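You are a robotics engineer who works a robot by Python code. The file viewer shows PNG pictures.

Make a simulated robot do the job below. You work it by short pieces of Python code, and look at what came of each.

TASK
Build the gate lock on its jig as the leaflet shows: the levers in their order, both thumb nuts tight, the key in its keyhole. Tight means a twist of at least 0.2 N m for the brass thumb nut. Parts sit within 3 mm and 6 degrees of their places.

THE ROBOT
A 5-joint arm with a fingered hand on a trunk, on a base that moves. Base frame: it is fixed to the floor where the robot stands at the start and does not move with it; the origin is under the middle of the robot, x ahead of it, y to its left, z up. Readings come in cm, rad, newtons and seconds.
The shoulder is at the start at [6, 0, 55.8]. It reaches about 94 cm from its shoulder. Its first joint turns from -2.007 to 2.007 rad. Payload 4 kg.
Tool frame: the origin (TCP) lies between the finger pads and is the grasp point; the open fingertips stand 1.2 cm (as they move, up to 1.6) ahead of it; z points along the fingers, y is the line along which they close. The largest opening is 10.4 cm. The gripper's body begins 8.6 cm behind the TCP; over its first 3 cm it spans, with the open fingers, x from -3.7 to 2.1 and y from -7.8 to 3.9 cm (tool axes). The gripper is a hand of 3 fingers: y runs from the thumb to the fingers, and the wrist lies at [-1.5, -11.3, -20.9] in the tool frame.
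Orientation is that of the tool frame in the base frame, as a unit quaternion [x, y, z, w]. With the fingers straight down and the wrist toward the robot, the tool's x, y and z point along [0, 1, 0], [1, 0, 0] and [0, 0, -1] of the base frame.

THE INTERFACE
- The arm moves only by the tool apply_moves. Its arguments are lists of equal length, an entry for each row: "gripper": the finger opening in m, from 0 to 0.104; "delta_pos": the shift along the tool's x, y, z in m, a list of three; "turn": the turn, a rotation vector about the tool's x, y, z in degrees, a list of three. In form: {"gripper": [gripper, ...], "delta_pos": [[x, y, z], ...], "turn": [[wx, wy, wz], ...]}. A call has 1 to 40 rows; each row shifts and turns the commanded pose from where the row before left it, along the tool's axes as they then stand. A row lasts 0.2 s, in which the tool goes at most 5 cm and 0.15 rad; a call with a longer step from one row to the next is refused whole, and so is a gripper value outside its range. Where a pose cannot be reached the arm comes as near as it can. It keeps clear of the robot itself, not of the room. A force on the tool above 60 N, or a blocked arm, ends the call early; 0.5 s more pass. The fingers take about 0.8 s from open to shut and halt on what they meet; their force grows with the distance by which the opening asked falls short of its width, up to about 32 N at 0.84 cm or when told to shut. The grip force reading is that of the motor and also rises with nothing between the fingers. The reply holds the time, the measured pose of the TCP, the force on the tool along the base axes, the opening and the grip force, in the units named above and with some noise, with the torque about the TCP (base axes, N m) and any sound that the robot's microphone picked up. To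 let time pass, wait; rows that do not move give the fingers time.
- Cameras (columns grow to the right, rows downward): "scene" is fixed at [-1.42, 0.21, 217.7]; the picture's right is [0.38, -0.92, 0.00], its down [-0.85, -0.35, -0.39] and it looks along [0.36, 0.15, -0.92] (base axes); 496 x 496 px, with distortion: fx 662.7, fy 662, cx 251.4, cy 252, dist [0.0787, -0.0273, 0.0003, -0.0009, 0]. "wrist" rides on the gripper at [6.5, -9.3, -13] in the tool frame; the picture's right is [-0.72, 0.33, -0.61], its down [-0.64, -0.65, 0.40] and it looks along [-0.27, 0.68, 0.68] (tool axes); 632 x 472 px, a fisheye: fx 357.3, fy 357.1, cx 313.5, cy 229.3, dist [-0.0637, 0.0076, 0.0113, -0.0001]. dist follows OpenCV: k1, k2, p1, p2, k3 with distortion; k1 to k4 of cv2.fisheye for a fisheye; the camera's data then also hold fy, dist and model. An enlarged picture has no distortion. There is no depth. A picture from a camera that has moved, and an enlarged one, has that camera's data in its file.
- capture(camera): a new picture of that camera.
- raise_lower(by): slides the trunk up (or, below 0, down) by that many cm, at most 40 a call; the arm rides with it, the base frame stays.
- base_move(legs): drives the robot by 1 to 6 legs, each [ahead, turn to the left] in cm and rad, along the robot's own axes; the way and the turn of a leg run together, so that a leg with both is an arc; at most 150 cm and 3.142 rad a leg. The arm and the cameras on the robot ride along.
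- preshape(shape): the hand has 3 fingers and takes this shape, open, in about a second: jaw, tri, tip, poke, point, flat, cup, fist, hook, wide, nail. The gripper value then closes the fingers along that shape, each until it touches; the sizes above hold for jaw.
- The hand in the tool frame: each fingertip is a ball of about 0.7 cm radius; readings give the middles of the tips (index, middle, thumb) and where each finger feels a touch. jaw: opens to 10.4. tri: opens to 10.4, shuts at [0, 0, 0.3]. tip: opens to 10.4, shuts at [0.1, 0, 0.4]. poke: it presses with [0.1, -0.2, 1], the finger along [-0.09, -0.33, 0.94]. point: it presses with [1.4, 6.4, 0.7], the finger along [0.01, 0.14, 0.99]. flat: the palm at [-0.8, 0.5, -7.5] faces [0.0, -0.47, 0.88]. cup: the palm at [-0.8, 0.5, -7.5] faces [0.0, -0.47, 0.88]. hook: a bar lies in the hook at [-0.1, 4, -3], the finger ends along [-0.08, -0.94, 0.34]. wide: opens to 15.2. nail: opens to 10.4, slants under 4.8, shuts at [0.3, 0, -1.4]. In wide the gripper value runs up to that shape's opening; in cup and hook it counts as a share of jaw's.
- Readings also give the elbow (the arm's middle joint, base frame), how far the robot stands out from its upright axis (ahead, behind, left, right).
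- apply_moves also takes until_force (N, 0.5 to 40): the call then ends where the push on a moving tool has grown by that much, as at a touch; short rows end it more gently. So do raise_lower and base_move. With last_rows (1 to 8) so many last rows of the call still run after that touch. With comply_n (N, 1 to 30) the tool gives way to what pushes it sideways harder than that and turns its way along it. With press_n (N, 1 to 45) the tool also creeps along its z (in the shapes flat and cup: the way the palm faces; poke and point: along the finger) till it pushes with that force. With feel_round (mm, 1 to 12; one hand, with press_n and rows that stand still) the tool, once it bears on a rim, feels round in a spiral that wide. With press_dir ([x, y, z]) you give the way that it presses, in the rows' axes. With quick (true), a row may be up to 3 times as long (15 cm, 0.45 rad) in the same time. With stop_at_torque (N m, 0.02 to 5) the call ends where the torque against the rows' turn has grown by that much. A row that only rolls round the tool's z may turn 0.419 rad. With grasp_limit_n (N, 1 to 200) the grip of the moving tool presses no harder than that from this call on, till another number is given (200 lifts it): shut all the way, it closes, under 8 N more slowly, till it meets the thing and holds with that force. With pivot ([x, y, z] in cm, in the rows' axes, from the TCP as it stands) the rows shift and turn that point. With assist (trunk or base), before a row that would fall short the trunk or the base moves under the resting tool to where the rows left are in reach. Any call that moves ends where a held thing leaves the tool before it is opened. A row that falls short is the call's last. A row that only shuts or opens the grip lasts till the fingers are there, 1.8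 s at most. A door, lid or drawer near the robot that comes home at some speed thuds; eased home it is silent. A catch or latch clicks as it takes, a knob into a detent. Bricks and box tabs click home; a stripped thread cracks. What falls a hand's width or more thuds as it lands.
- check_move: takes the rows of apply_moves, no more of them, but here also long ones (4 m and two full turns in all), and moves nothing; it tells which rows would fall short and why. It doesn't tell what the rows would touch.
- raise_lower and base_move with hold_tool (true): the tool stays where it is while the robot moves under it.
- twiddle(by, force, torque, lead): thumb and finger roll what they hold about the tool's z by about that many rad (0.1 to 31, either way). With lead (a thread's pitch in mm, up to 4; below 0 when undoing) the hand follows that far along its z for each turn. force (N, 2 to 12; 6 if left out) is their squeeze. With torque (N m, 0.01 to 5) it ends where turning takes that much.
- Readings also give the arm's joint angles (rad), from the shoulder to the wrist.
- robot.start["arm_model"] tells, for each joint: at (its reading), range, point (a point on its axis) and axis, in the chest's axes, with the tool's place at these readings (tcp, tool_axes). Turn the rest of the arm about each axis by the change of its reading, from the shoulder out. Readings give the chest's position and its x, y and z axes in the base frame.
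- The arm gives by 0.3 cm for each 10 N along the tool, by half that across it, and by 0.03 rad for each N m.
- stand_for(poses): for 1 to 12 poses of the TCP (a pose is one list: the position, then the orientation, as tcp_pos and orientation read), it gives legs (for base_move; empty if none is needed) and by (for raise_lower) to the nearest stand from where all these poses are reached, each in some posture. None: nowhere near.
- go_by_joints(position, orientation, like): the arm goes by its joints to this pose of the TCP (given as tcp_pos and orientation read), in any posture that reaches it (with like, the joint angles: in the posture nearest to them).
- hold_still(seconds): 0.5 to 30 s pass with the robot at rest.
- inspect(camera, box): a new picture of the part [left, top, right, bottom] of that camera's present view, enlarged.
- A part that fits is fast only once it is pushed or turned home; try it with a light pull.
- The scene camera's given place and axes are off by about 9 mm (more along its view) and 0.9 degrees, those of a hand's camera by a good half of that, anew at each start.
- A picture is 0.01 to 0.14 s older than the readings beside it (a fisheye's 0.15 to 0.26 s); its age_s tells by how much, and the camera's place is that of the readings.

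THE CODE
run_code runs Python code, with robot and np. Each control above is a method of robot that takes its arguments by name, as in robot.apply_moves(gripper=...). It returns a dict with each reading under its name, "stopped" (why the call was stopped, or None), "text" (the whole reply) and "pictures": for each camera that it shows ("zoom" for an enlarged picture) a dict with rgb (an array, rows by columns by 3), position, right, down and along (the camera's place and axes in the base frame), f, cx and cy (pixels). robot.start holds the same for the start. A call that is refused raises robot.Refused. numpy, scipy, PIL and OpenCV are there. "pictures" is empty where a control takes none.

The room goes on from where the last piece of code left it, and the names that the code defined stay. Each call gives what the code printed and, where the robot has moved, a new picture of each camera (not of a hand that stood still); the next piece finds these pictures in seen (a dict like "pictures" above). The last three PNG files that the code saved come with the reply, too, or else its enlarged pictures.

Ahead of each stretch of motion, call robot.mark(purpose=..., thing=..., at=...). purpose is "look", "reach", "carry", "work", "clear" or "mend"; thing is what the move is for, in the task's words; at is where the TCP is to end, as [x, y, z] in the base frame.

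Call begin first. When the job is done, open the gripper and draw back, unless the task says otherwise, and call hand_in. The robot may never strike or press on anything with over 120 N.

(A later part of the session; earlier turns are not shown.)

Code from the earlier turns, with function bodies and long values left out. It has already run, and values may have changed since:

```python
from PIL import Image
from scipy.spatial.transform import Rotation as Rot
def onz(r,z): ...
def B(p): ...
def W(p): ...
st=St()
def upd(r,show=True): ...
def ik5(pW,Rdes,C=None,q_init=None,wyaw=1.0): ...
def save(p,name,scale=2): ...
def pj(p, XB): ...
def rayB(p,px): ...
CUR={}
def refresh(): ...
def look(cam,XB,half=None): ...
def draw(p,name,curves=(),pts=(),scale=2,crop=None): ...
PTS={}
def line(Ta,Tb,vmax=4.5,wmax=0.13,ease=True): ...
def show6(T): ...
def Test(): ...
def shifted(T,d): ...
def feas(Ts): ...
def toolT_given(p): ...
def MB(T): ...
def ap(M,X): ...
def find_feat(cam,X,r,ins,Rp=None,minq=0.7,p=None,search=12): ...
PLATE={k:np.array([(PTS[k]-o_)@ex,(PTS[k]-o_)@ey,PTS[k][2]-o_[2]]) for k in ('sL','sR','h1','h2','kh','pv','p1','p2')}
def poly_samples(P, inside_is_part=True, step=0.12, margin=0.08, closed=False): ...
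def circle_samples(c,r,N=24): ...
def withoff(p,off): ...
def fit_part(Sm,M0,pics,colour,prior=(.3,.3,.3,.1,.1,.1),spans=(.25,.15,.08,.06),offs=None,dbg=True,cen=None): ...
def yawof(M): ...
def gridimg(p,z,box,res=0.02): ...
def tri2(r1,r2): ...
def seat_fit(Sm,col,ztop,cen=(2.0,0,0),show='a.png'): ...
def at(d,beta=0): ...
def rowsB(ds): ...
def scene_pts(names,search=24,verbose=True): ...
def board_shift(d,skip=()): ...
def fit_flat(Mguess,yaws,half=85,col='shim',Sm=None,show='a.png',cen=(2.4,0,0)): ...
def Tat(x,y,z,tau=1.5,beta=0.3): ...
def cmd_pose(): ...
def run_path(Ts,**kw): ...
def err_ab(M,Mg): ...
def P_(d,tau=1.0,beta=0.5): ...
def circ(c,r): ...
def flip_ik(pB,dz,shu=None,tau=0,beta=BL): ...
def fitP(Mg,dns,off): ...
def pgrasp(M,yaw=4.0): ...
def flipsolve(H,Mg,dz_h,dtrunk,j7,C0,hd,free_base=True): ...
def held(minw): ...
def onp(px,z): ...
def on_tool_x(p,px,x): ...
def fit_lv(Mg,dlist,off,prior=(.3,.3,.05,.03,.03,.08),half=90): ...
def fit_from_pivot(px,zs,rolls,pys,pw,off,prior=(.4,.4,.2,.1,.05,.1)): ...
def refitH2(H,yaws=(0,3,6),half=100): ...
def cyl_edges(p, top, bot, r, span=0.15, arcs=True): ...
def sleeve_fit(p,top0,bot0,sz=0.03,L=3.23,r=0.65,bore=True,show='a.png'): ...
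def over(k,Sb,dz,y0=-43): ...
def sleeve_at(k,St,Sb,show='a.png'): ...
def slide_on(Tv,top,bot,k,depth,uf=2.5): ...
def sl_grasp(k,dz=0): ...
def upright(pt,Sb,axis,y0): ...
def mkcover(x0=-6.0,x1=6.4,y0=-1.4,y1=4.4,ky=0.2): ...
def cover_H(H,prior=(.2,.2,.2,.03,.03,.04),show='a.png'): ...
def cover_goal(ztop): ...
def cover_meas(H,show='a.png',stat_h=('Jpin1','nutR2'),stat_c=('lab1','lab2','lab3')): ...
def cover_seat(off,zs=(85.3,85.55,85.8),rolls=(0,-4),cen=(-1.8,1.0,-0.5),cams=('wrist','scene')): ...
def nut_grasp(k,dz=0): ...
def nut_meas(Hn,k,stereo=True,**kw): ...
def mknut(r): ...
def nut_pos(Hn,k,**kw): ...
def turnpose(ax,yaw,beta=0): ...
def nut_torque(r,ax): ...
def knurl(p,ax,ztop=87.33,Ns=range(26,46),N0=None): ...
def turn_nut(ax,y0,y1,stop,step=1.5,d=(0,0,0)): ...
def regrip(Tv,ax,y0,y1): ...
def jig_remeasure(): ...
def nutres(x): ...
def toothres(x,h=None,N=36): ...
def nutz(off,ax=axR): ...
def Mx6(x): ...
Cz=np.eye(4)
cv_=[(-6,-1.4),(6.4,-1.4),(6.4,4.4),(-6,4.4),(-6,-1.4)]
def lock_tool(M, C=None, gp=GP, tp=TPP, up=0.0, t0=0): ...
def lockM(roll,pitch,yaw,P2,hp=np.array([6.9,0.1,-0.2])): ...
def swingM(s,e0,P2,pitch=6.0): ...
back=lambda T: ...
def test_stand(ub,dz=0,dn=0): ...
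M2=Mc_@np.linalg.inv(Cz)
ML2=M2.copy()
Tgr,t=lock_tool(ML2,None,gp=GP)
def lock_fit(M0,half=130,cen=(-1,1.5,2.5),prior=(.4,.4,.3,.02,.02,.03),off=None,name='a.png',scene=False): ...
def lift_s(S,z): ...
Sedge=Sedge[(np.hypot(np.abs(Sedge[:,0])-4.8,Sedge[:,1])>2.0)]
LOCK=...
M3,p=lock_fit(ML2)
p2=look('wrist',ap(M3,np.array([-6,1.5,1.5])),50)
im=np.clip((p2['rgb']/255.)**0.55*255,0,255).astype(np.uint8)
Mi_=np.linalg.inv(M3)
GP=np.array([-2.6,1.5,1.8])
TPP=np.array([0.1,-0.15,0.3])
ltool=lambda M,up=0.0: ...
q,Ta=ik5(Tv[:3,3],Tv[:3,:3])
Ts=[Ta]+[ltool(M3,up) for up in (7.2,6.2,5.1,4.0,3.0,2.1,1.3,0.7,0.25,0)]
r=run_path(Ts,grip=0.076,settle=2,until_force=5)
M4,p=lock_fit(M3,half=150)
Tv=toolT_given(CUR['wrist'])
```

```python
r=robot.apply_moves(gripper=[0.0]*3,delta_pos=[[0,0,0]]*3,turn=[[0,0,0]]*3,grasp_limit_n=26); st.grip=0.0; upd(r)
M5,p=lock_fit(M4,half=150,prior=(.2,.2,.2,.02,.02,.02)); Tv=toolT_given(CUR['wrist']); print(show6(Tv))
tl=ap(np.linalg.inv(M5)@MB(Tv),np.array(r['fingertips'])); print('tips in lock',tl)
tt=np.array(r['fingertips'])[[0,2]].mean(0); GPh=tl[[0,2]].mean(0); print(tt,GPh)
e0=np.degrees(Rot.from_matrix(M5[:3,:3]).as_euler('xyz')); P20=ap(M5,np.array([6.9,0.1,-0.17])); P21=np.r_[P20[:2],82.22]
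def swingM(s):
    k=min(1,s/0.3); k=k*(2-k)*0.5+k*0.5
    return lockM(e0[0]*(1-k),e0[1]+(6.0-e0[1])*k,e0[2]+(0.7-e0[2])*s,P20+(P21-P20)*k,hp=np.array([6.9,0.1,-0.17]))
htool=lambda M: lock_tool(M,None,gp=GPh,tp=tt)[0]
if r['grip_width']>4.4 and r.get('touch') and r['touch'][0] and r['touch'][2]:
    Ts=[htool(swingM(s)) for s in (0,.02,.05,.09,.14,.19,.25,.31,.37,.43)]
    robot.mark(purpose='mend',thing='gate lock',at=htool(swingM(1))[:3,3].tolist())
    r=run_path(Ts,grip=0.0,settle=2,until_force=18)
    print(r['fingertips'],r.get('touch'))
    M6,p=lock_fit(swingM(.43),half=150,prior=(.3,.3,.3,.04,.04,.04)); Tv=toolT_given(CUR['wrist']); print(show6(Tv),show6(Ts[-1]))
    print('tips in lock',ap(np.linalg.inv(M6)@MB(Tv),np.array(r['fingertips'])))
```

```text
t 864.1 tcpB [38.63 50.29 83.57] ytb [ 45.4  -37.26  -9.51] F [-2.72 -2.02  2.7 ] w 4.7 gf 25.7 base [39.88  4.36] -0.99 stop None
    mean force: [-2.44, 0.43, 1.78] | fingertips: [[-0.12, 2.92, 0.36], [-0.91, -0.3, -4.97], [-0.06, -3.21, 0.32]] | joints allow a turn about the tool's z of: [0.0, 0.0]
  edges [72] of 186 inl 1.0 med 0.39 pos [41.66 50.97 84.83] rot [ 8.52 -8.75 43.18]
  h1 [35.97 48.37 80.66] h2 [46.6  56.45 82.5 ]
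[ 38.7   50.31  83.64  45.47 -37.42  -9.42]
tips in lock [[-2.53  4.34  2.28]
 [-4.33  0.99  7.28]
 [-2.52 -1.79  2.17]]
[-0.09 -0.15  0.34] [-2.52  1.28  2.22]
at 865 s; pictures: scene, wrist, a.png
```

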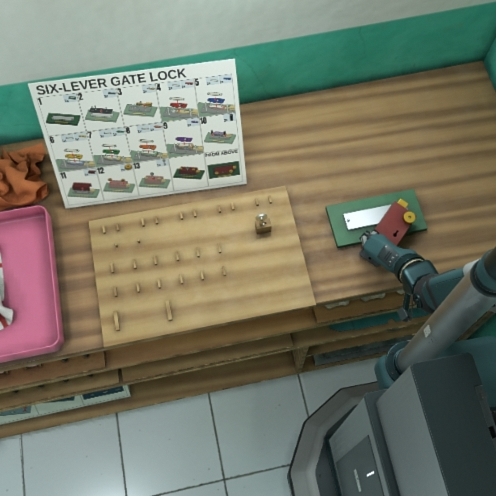

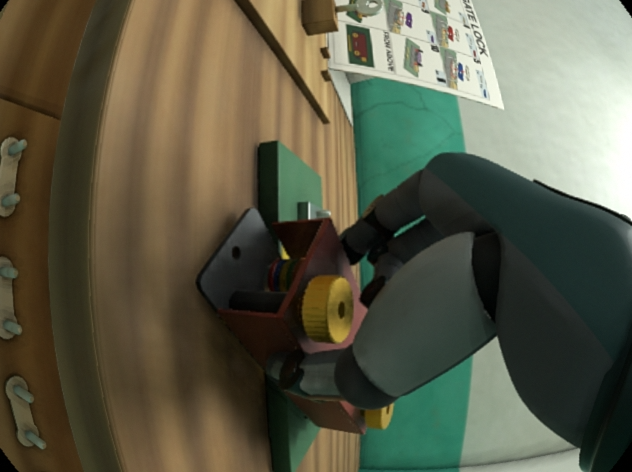

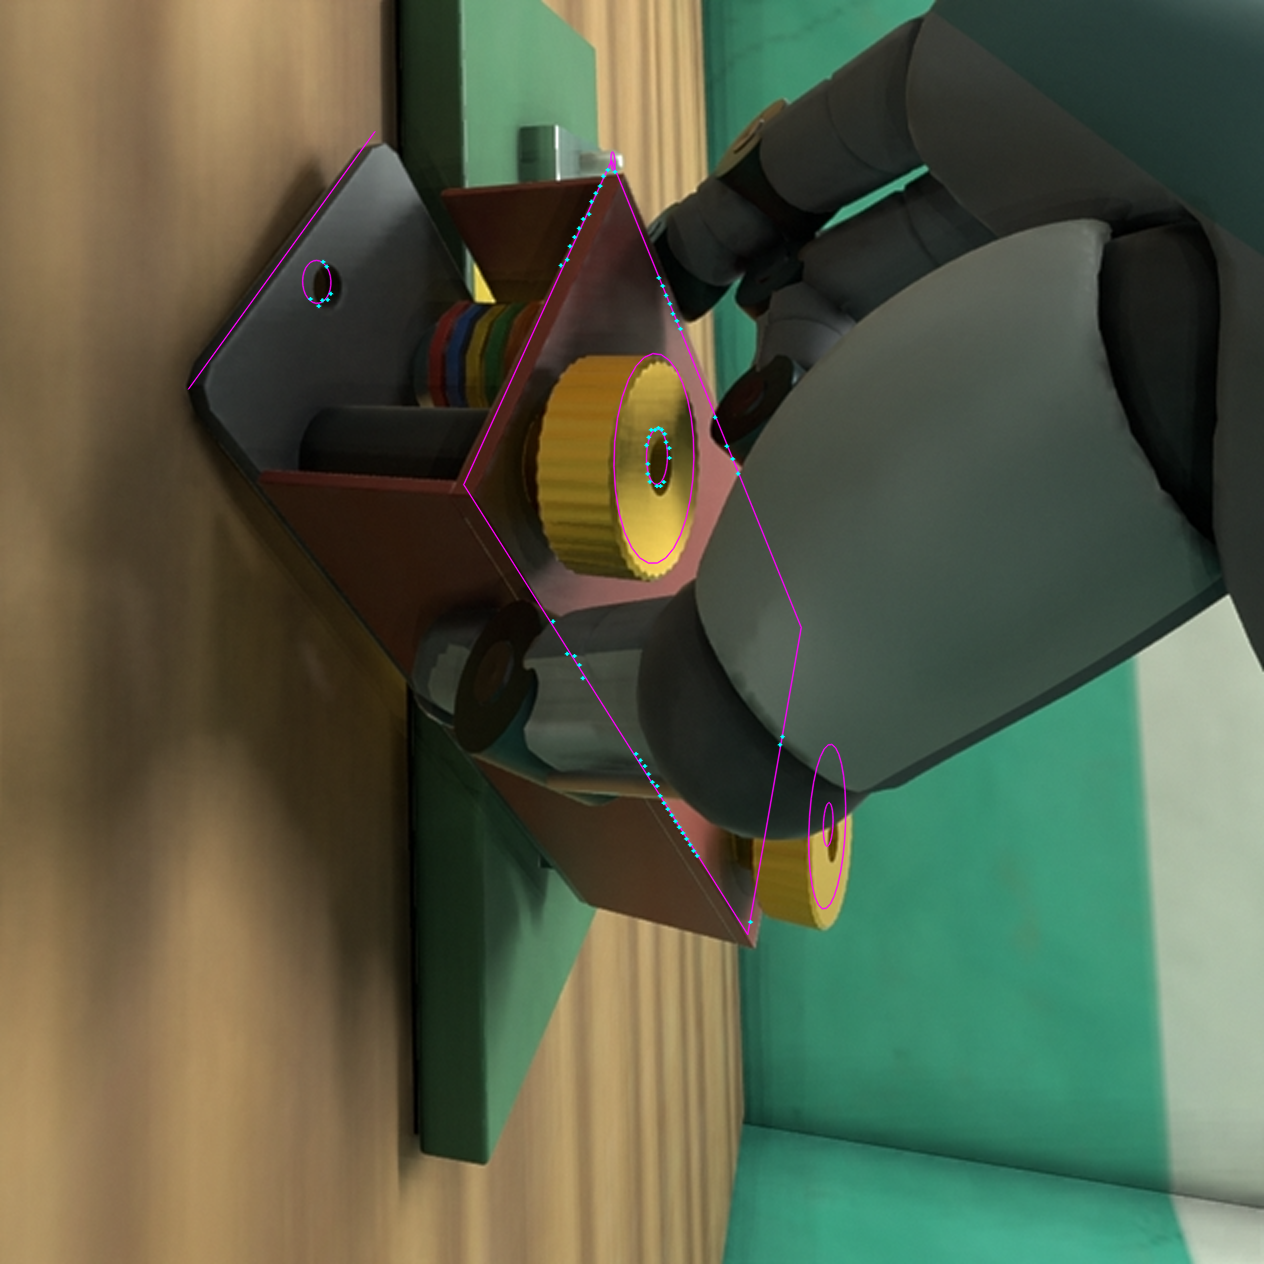

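```python
r=upd(robot.hold_still(seconds=0.5)); print(r.get('touch'),r['fingertips'],r['torque'])
refresh(); Tv=toolT_given(CUR['wrist']); print(show6(Tv))
tw=ap(MB(Tv),np.array(r['fingertips']))
p2=look('wrist',tw[2],55); im=np.clip((p2['rgb']/255.)**0.55*255,0,255).astype(np.uint8); p2g=dict(p2,rgb=im)
draw(p2g,'a.png',pts=[pj(p2,tw[2])],scale=2)
p3=look('scene',tw[0],20); draw(p3,'b.png',pts=[pj(p3,tw[0])],scale=2)
```

```text
t 865.5 tcpB [38.91 50.04 83.75] ytb [ 44.96 -37.21  -9.65] F [-11.73 -14.99  11.4 ] w 4.44 gf 25.6 base [39.87  4.31] -1.01 stop None
    mean force: [-8.67, 1.0, 11.73] | fingertips: [[0.49, 3.02, 0.59], [-0.75, -0.22, -5.83], [-0.2, -3.09, 0.26]] | touch: [[0.35, 2.89, 0.49], -, [-0.08, -2.9, 0.23]]
[[0.35, 2.89, 0.49], None, [-0.08, -2.9, 0.23]] [[0.49, 3.02, 0.59], [-0.75, -0.22, -5.83], [-0.2, -3.09, 0.26]] [-0.02, 0.11, 0.06]
[ 38.94  50.21  83.56  45.07 -37.24  -9.68]
at 865 s; pictures: scene, wrist, a.png, b.png
```

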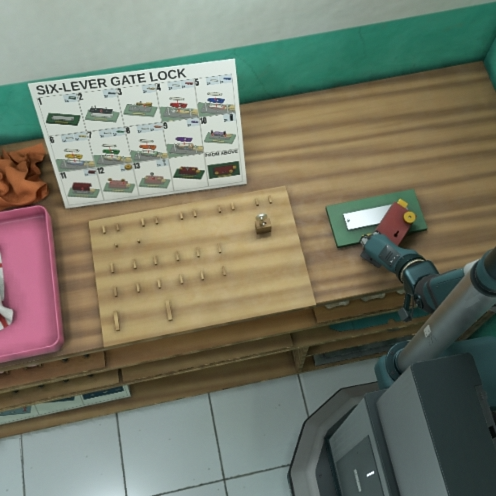

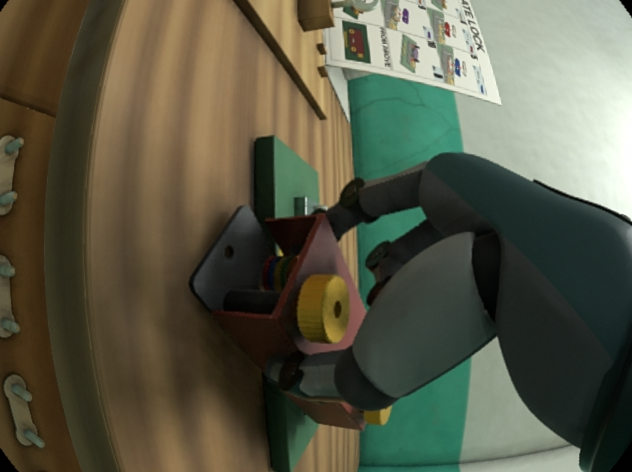

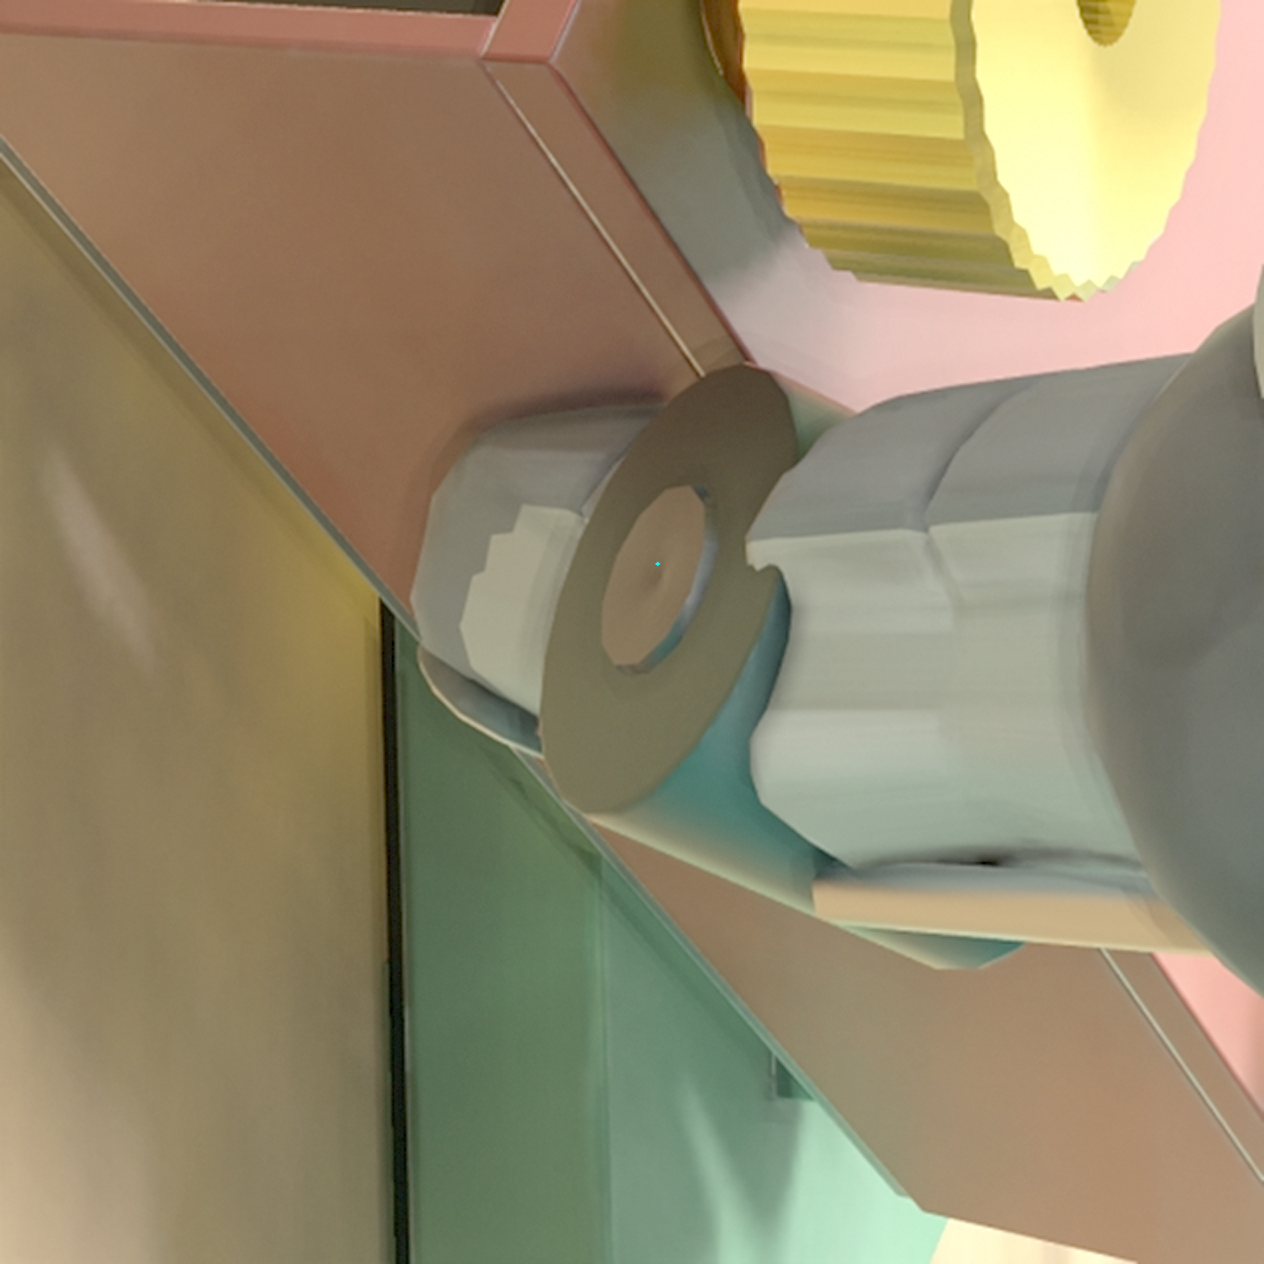

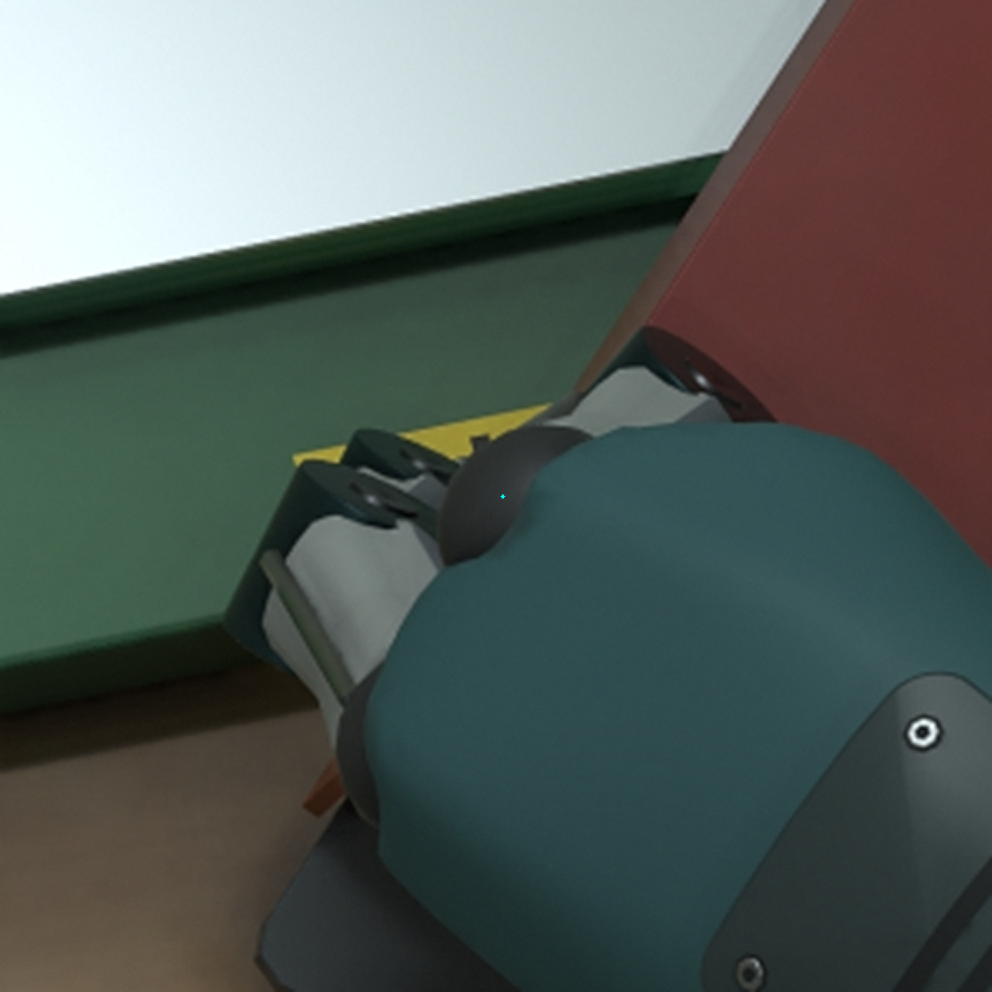

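```python
r=robot.apply_moves(gripper=[0.072]*3,delta_pos=[[0,0,0]]*3,turn=[[0,0,0]]*3,grasp_limit_n=11); st.grip=0.072; upd(r)
M6,p=lock_fit(M4,half=150,prior=(.4,.4,.3,.03,.03,.04),scene=False); Tv=toolT_given(CUR['wrist']); print(show6(Tv))
print('tips in lock',ap(np.linalg.inv(M6)@MB(Tv),np.array(r['fingertips'])))
print(scene_pts(['Jpin1'],search=12))
```

```text
t 867.5 tcpB [38.87 50.28 83.59] ytb [ 45.19 -37.35  -9.59] F [ 0.23  0.33 -0.2 ] w 7.35 gf 0.0 base [40.04  4.57] -1.01 stop None
    mean force: [-3.59, 0.74, 2.89] | fingertips: [[0.07, 4.37, 0.36], [-0.87, -0.45, -4.77], [0.05, -4.4, 0.28]] | joints allow a turn about the tool's z of: [0.0, 0.0]
  edges [85] of 186 inl 0.96 med 0.43 pos [41.95 51.03 84.84] rot [ 9.29 -8.91 44.77]
  h1 [36.3  48.31 80.68] h2 [46.7  56.68 82.53]
[ 38.99  50.29  83.63  45.26 -37.4   -9.52]
tips in lock [[-2.59  5.78  2.11]
 [-4.3   0.97  7.05]
 [-2.76 -2.99  2.16]]
   Jpin1 (array([33.29, 57.75, 82.87]), array([0.01, 0.  ]))
{'Jpin1': array([33.29, 57.75, 82.87])}
at 867 s; pictures: scene, wrist, a.png
```

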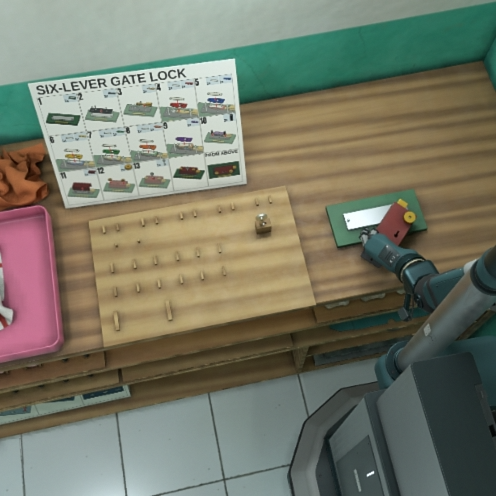

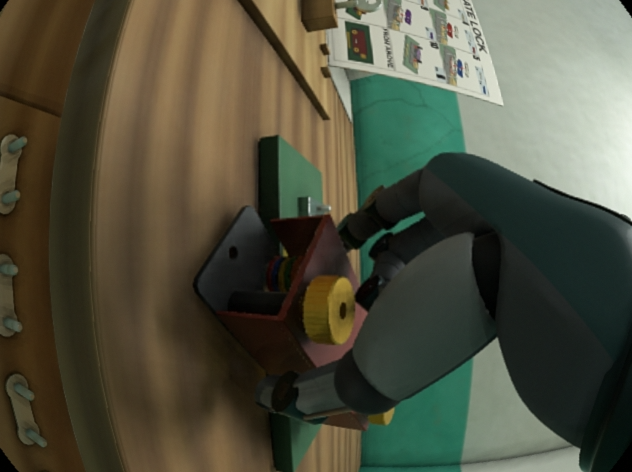

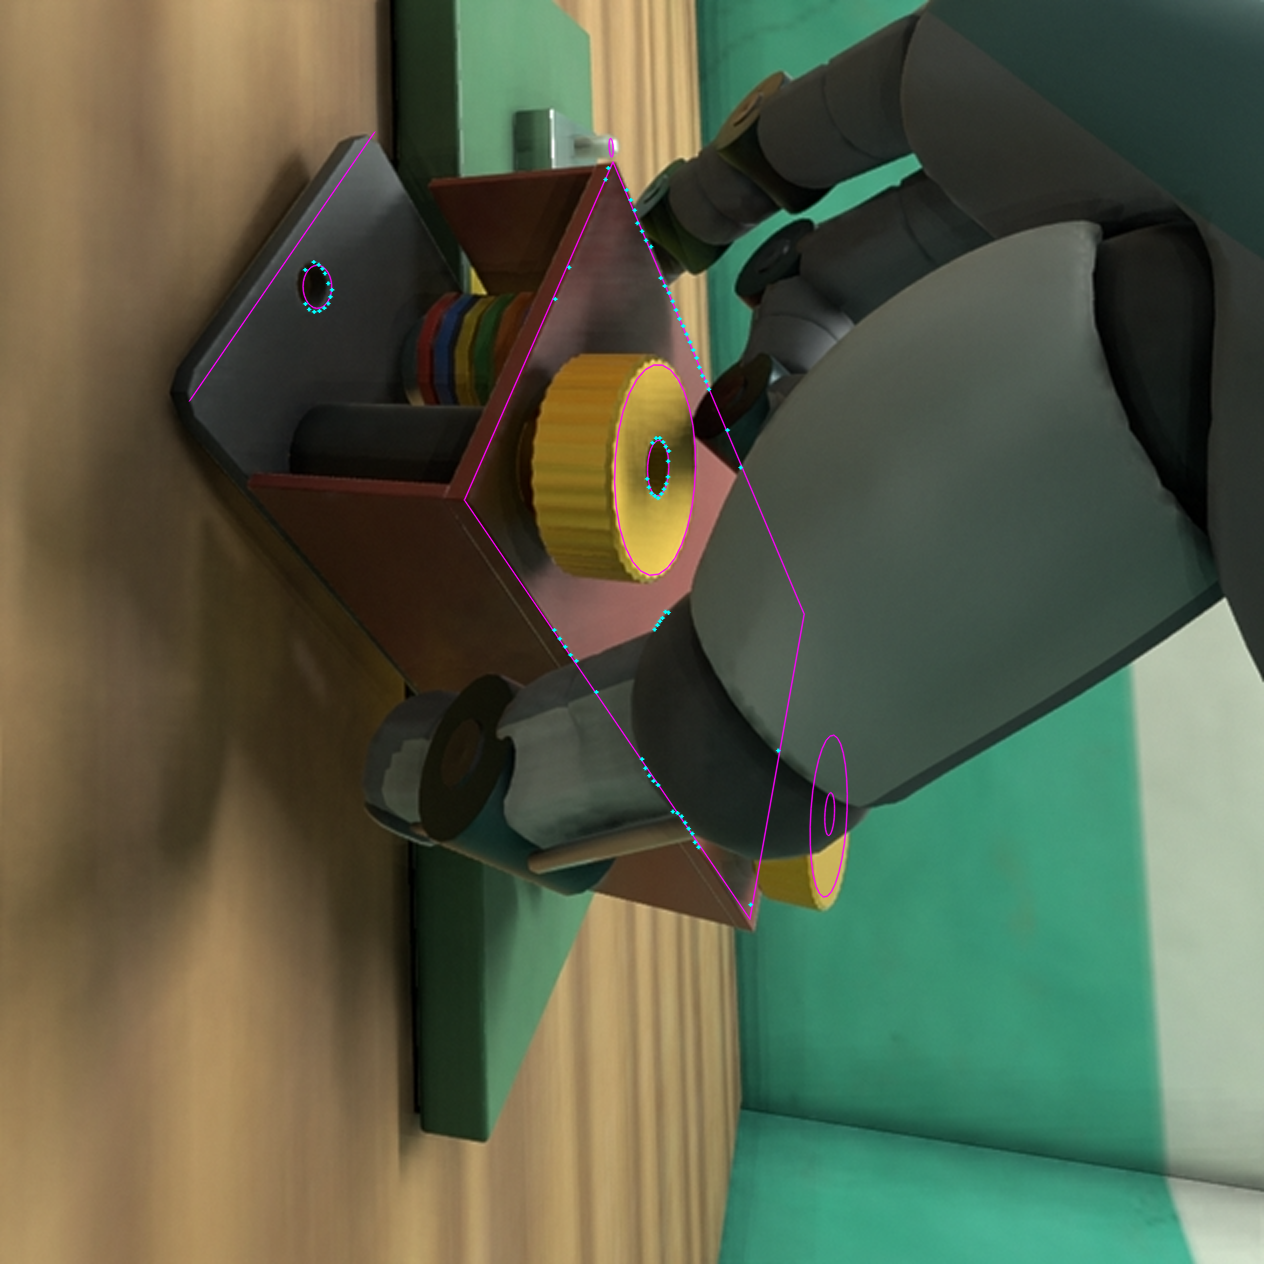

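```python
f=find_feat('scene',ap(M3,np.array([4.8,0,5.01])),.32,0,search=12,minq=0.4); print('nutR by scene',onz(rayB(f[0],f[1]),ap(M3,np.array([4.8,0,5.01]))[2])-ap(M3,np.array([4.8,0,5.01])))
GP=np.array([-2.6,1.5,1.6]); TPP=np.array([0.0,-0.1,0.33])
Tg=ltool(M3); q,Ta=ik5(Tv[:3,3],Tv[:3,:3]); Ta[:3,3]=Tv[:3,3]
r=run_path(line(Ta,Tg,0.25,0.03,ease=False),grip=0.072,settle=1,check=False)
r=robot.apply_moves(gripper=[0.0]*3,delta_pos=[[0,0,0]]*3,turn=[[0,0,0]]*3,grasp_limit_n=11); st.grip=0.0; upd(r)
r=upd(robot.hold_still(seconds=0.5))
M7,p=lock_fit(M3,half=150,prior=(.15,.15,.1,.01,.01,.01)); Tv=toolT_given(CUR['wrist']); print(show6(Tv),show6(Tg))
print('tips in lock',ap(np.linalg.inv(M7)@MB(Tv),np.array(r['fingertips'])))
```

```text
nutR by scene [ 0.02 -0.02  0.  ]
t 868.3 tcpB [38.58 50.53 82.94] ytb [ 45.47 -37.25  -9.72] F [-1.11 -0.21  0.  ] w 7.35 gf 0.2 base [40.03  4.56] -1.0 stop None
    fingertips: [[0.07, 4.37, 0.36], [-0.87, -0.45, -4.77], [0.05, -4.4, 0.28]] | joints allow a turn about the tool's z of: [0.0, 0.0]
t 870.4 tcpB [38.64 50.56 83.02] ytb [ 45.47 -37.25  -9.72] F [-1.85 -1.28  1.  ] w 4.95 gf 9.2 base [40.01  4.53] -1.0 stop None
    mean force: [-1.49, 0.41, 1.33] | fingertips: [[-0.04, 2.62, 0.41], [-0.76, -0.3, -4.63], [0.05, -4.13, 0.27]] | joints allow a turn about the tool's z of: [0.0, 0.0]
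t 870.9 tcpB [38.54 50.44 83.19] ytb [ 45.47 -37.25  -9.72] F [-8.96 -8.29  8.9 ] w 4.57 gf 11.1 base [39.92  4.44] -0.99 stop None
    mean force: [-6.26, 1.52, 4.79] | fingertips: [[0.08, 2.64, 0.36], [-0.78, -0.46, -5.08], [0.07, -3.75, 0.32]] | touch: [[0.1, 2.41, 0.38], -, [-0.01, -3.41, 0.35]]
  edges [89] of 186 inl 0.98 med 0.31 pos [42.06 50.94 84.88] rot [ 9.13 -8.98 44.09]
  h1 [36.4  48.28 80.7 ] h2 [46.89 56.52 82.58]
[ 38.54  50.39  83.14  45.52 -37.28  -9.71] [ 38.81  50.45  83.11  45.4  -37.28  -9.42]
tips in lock [[-3.04  4.47  1.59]
 [-4.86  1.32  6.75]
 [-3.06 -1.92  1.55]]
at 871 s; pictures: scene, wrist, a.png
```

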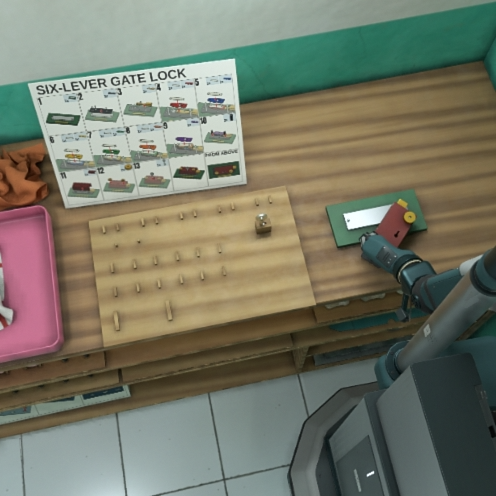

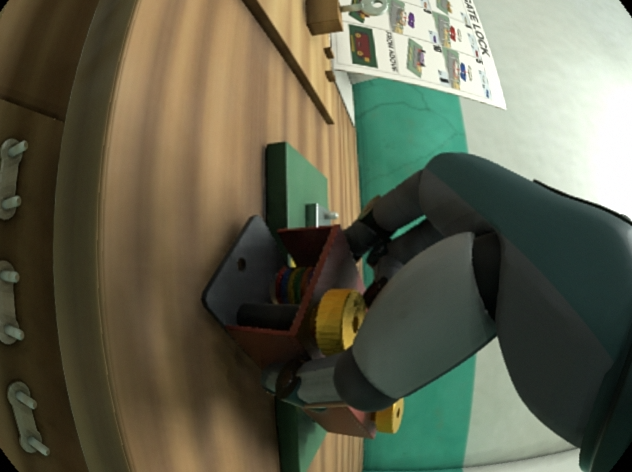

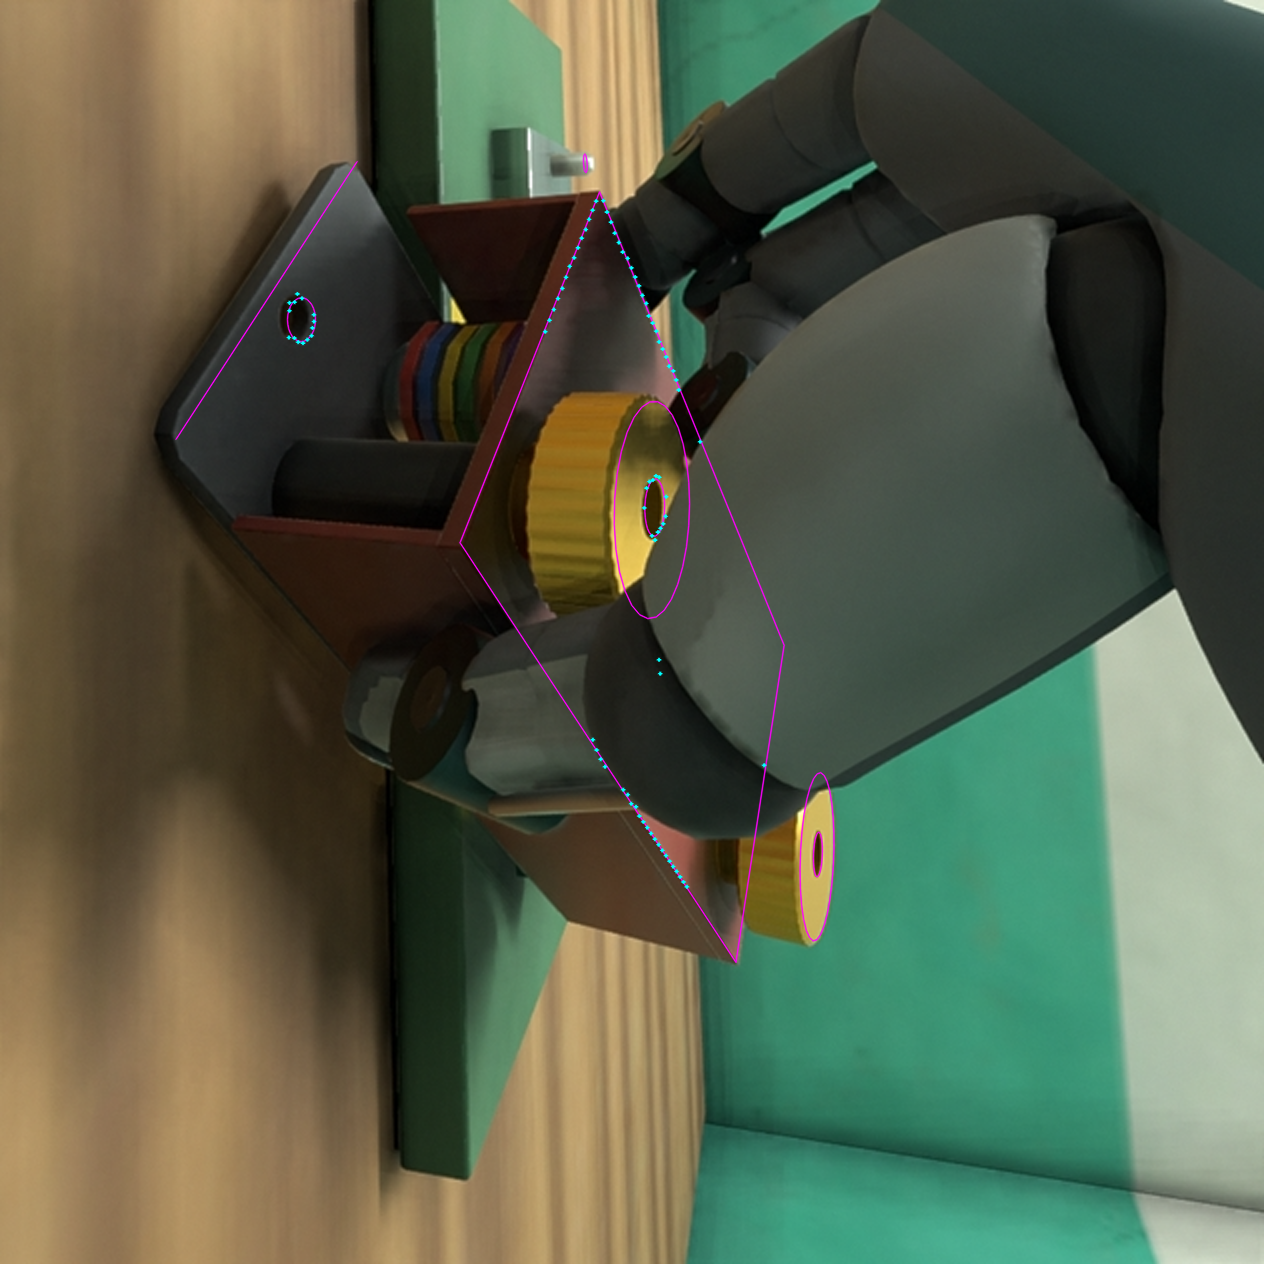

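```python
Mt=MB(Tv); Li=np.linalg.inv(M7); Ti_=np.linalg.inv(Mt)
for nm,px,xs in (('DIP',(716,388),(-0.1,-0.3,-0.5)),('PIP',(712,275),(-0.1,-0.3,-0.5))):
    o,d=rayB(p,np.array(px)/2-.25); o=ap(Ti_,o); d=Ti_[:3,:3]@d
    for x in xs:
        X=o+d*(x-o[0])/d[0]; Xc=X-[0.75,0,0]; print(nm,X,'face in lock',ap(Li@Mt,X),'centre in lock',ap(Li@Mt,Xc))
refresh()
p2=look('wrist',ap(M7,np.array([-4.8,1.5,5.])),40); im=np.clip((p2['rgb']/255.)**0.5*255,0,255).astype(np.uint8); Image.fromarray(im).resize((1264,1264),Image.LANCZOS).save('a.png')
r=upd(robot.hold_still(seconds=0.5))
```

```text
DIP [-0.1  -0.12 -3.98] face in lock [-4.94  1.67  5.46] centre in lock [-4.27  1.67  5.82]
DIP [-0.3   0.13 -3.73] face in lock [-4.64  1.92  5.34] centre in lock [-3.98  1.92  5.69]
DIP [-0.5   0.38 -3.47] face in lock [-4.35  2.17  5.22] centre in lock [-3.68  2.17  5.57]
PIP [-0.1   2.25 -3.26] face in lock [-4.6   4.04  4.86] centre in lock [-3.93  4.04  5.22]
PIP [-0.3   2.56 -2.99] face in lock [-4.29  4.36  4.72] centre in lock [-3.63  4.36  5.08]
PIP [-0.5   2.88 -2.72] face in lock [-3.99  4.68  4.58] centre in lock [-3.32  4.68  4.94]
t 876.2 tcpB [38.55 50.48 83.19] ytb [ 45.59 -37.37  -9.69] F [-9.82 -8.3   9.9 ] w 4.72 gf 10.9 base [39.91  4.45] -1.0 stop None
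    mean force: [-8.41, 3.05, 6.95] | fingertips: [[0.02, 2.65, 0.28], [-0.79, -0.27, -5.85], [0.02, -3.59, 0.32]] | touch: [[0.0, 2.54, 0.29], -, [-0.05, -3.32, 0.31]]
at 876 s; pictures: scene, wrist, a.png
```

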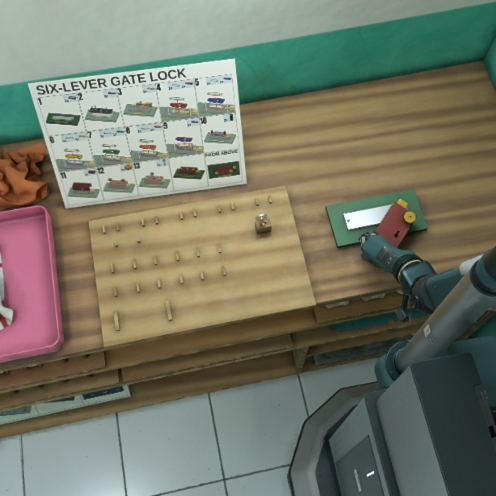

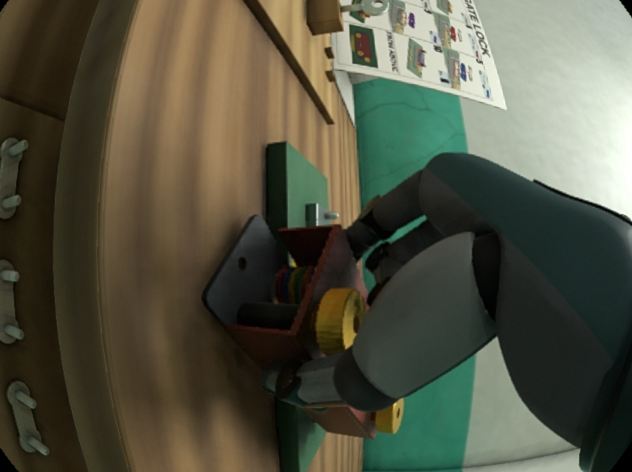

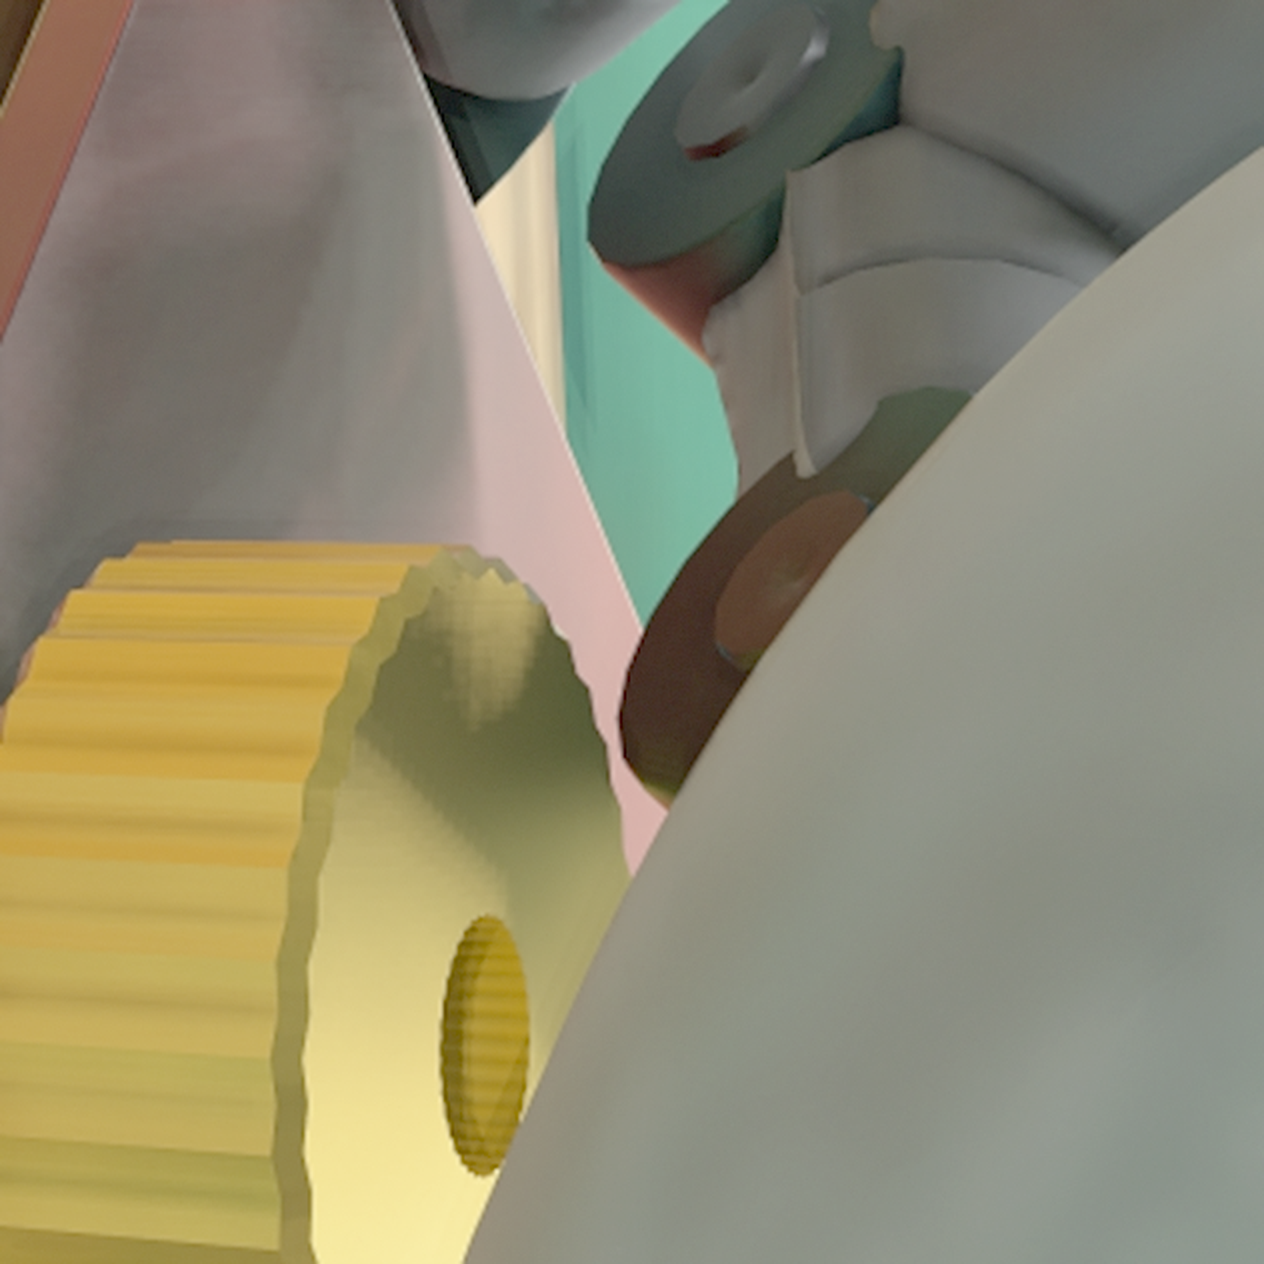

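```python
def FL_(r,M): return (M[:3,:3].T@B(np.array(r.get('mean force',r['contact_force'])))).round(1)
print('force in lock axes',FL_(r,M3))
Tv=Test(); d=M3[:3,:3]@np.array([-0.25,0,0.45])
Ts=feas([Tv,shifted(Tv,d*0.5),shifted(Tv,d)])
robot.mark(purpose='mend',thing='gate lock',at=W(np.array([36.9,58,85.5])).tolist())
r=run_path(Ts,grip=0.0,settle=3,check=False); print('force in lock axes',FL_(r,M3))
M7,p=lock_fit(M3,half=150,prior=(.15,.15,.2,.02,.02,.01)); Tv=toolT_given(CUR['wrist']); print(show6(Tv))
print('tips in lock',ap(np.linalg.inv(M7)@MB(Tv),np.array(r['fingertips'])))
```

```text
force in lock axes [-7.6  2.6  7.9]
t 881.5 tcpB [38.36 50.14 83.56] ytb [ 45.71 -37.49  -9.66] F [-2.88 -1.9   3.7 ] w 4.71 gf 11.6 base [39.91  4.44] -1.0 stop None
    mean force: [-8.38, 2.38, 6.51] | fingertips: [[0.02, 2.65, 0.28], [-0.79, -0.27, -5.85], [-0.02, -3.72, 0.3]] | joints allow a turn about the tool's z of: [0.0, 0.0]
force in lock axes [-7.5  1.9  7.6]
  edges [100] of 186 inl 0.99 med 0.36 pos [41.99 50.92 84.9 ] rot [ 9.34 -9.06 44.3 ]
  h1 [36.33 48.25 80.72] h2 [46.79 56.53 82.61]
[ 38.34  50.16  83.54  45.84 -37.39  -9.65]
tips in lock [[-3.2   4.5   2.08]
 [-5.39  1.53  7.84]
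 [-3.16 -1.87  2.03]]
at 882 s; pictures: scene, wrist, a.png
```

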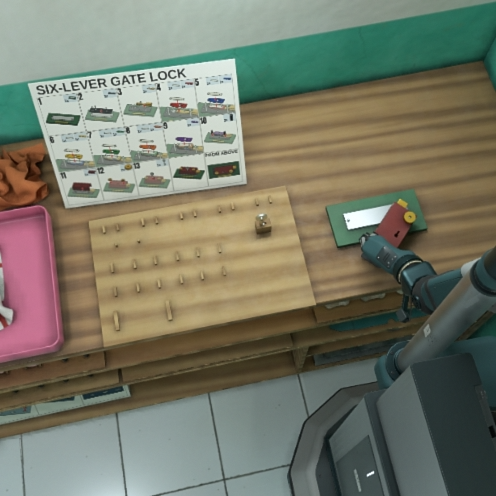

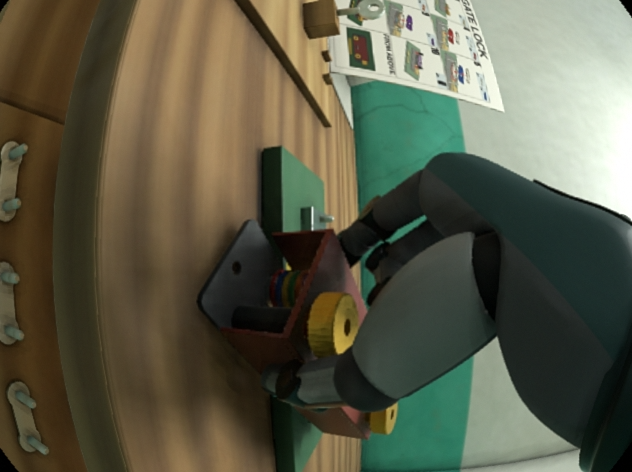

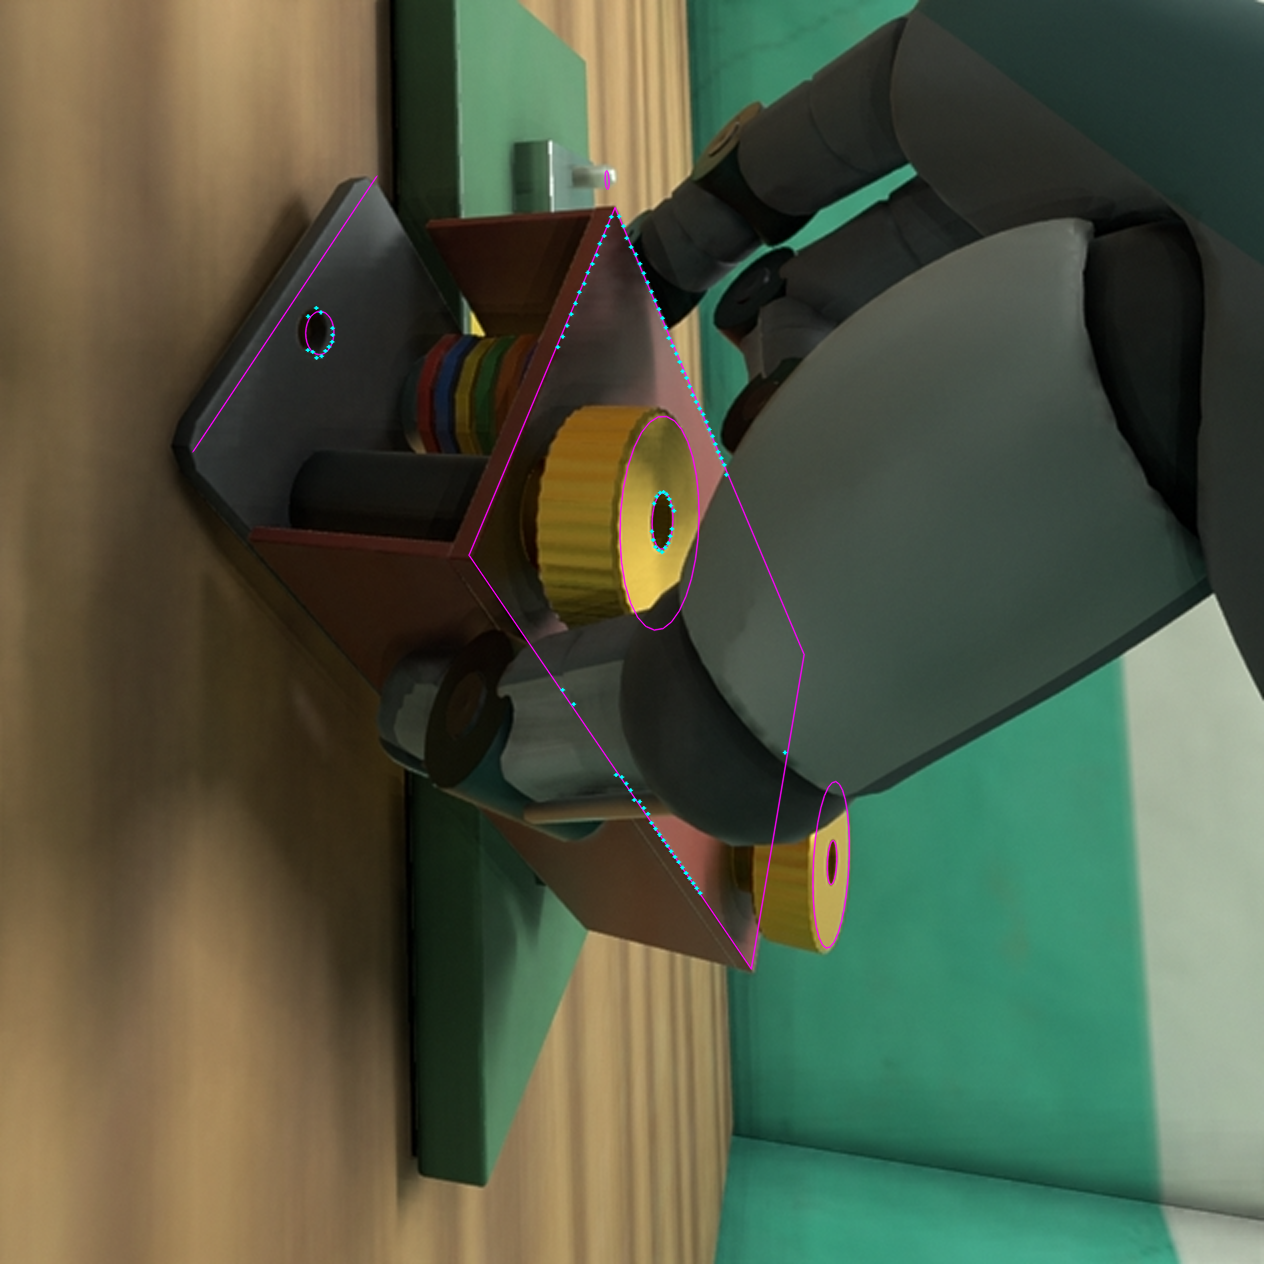

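```python
r=robot.apply_moves(gripper=[0.072]*2,delta_pos=[[0,0,0]]*2,turn=[[0,0,0]]*2); st.grip=0.072; upd(r)
Tv=Test(); TPP=np.array([0.0,-0.1,0.33])
ntool=lambda M,gp: lock_tool(M,None,gp=np.array(gp,float),tp=TPP)[0]
Ts=[Tv]+[ntool(M3,g) for g in ((-3.3,1.7,2.7),(-3.5,1.55,3.5),(-3.8,1.2,4.3),(-4.2,0.7,4.8),(-4.55,0.3,4.9),(-4.8,0,4.8),(-4.8,0,4.6))]
robot.mark(purpose='mend',thing='gate lock',at=Ts[-1][:3,3].tolist())
r=run_path(Ts,grip=[.072,.072,.072,.072,.06,.048,.04,.04,.04],settle=2)
M8,p=lock_fit(M3,half=150,prior=(.15,.15,.15,.01,.01,.01)); Tv=toolT_given(CUR['wrist']); print(show6(Tv),show6(Ts[-1]))
print('tips in lock',ap(np.linalg.inv(M8)@MB(Tv),np.array(r['fingertips'])))
```

```text
t 883.2 tcpB [38.49 50.3  83.42] ytb [ 45.58 -37.26  -9.69] F [ 0.52 -0.48  0.2 ] w 7.08 gf 0.1 base [39.97  4.53] -1.01 stop None
    mean force: [-3.29, 0.32, 2.46] | fingertips: [[-0.03, 4.32, 0.4], [-0.91, -0.43, -4.69], [0.03, -4.39, 0.28]] | joints allow a turn about the tool's z of: [0.0, 0.0]
Traceback (most recent call last):
  File "code295", line 6, in <module>
    r=run_path(Ts,grip=[.072,.072,.072,.072,.06,.048,.04,.04,.04],settle=2)
  File "code141", line 7, in run_path
    return _run_path0([T]+list(Ts[1:]),**kw)
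  File "code18", line 14, in run_path
    if not c.startswith('every row'): raise RuntimeError(c)
                                      ^^^^^^^^^^^^^^^^^^^^^
RuntimeError: would fall short: row 4, 5, 6 (row 4: joint 3 at its end (1 is at the shoulder); short by 0.4 cm and 0.0 rad; the last pose is in reach with the trunk moved by -10.0 cm; with assist the robot looks for a place from which the rows are in reach)
fingertips at the last pose, as now bent (base frame): [[61.7, -0.6, 85.6], [58.6, -5.5, 89.4], [60.1, -9.0, 84.2]]
at 883 s; pictures: scene, wrist
```

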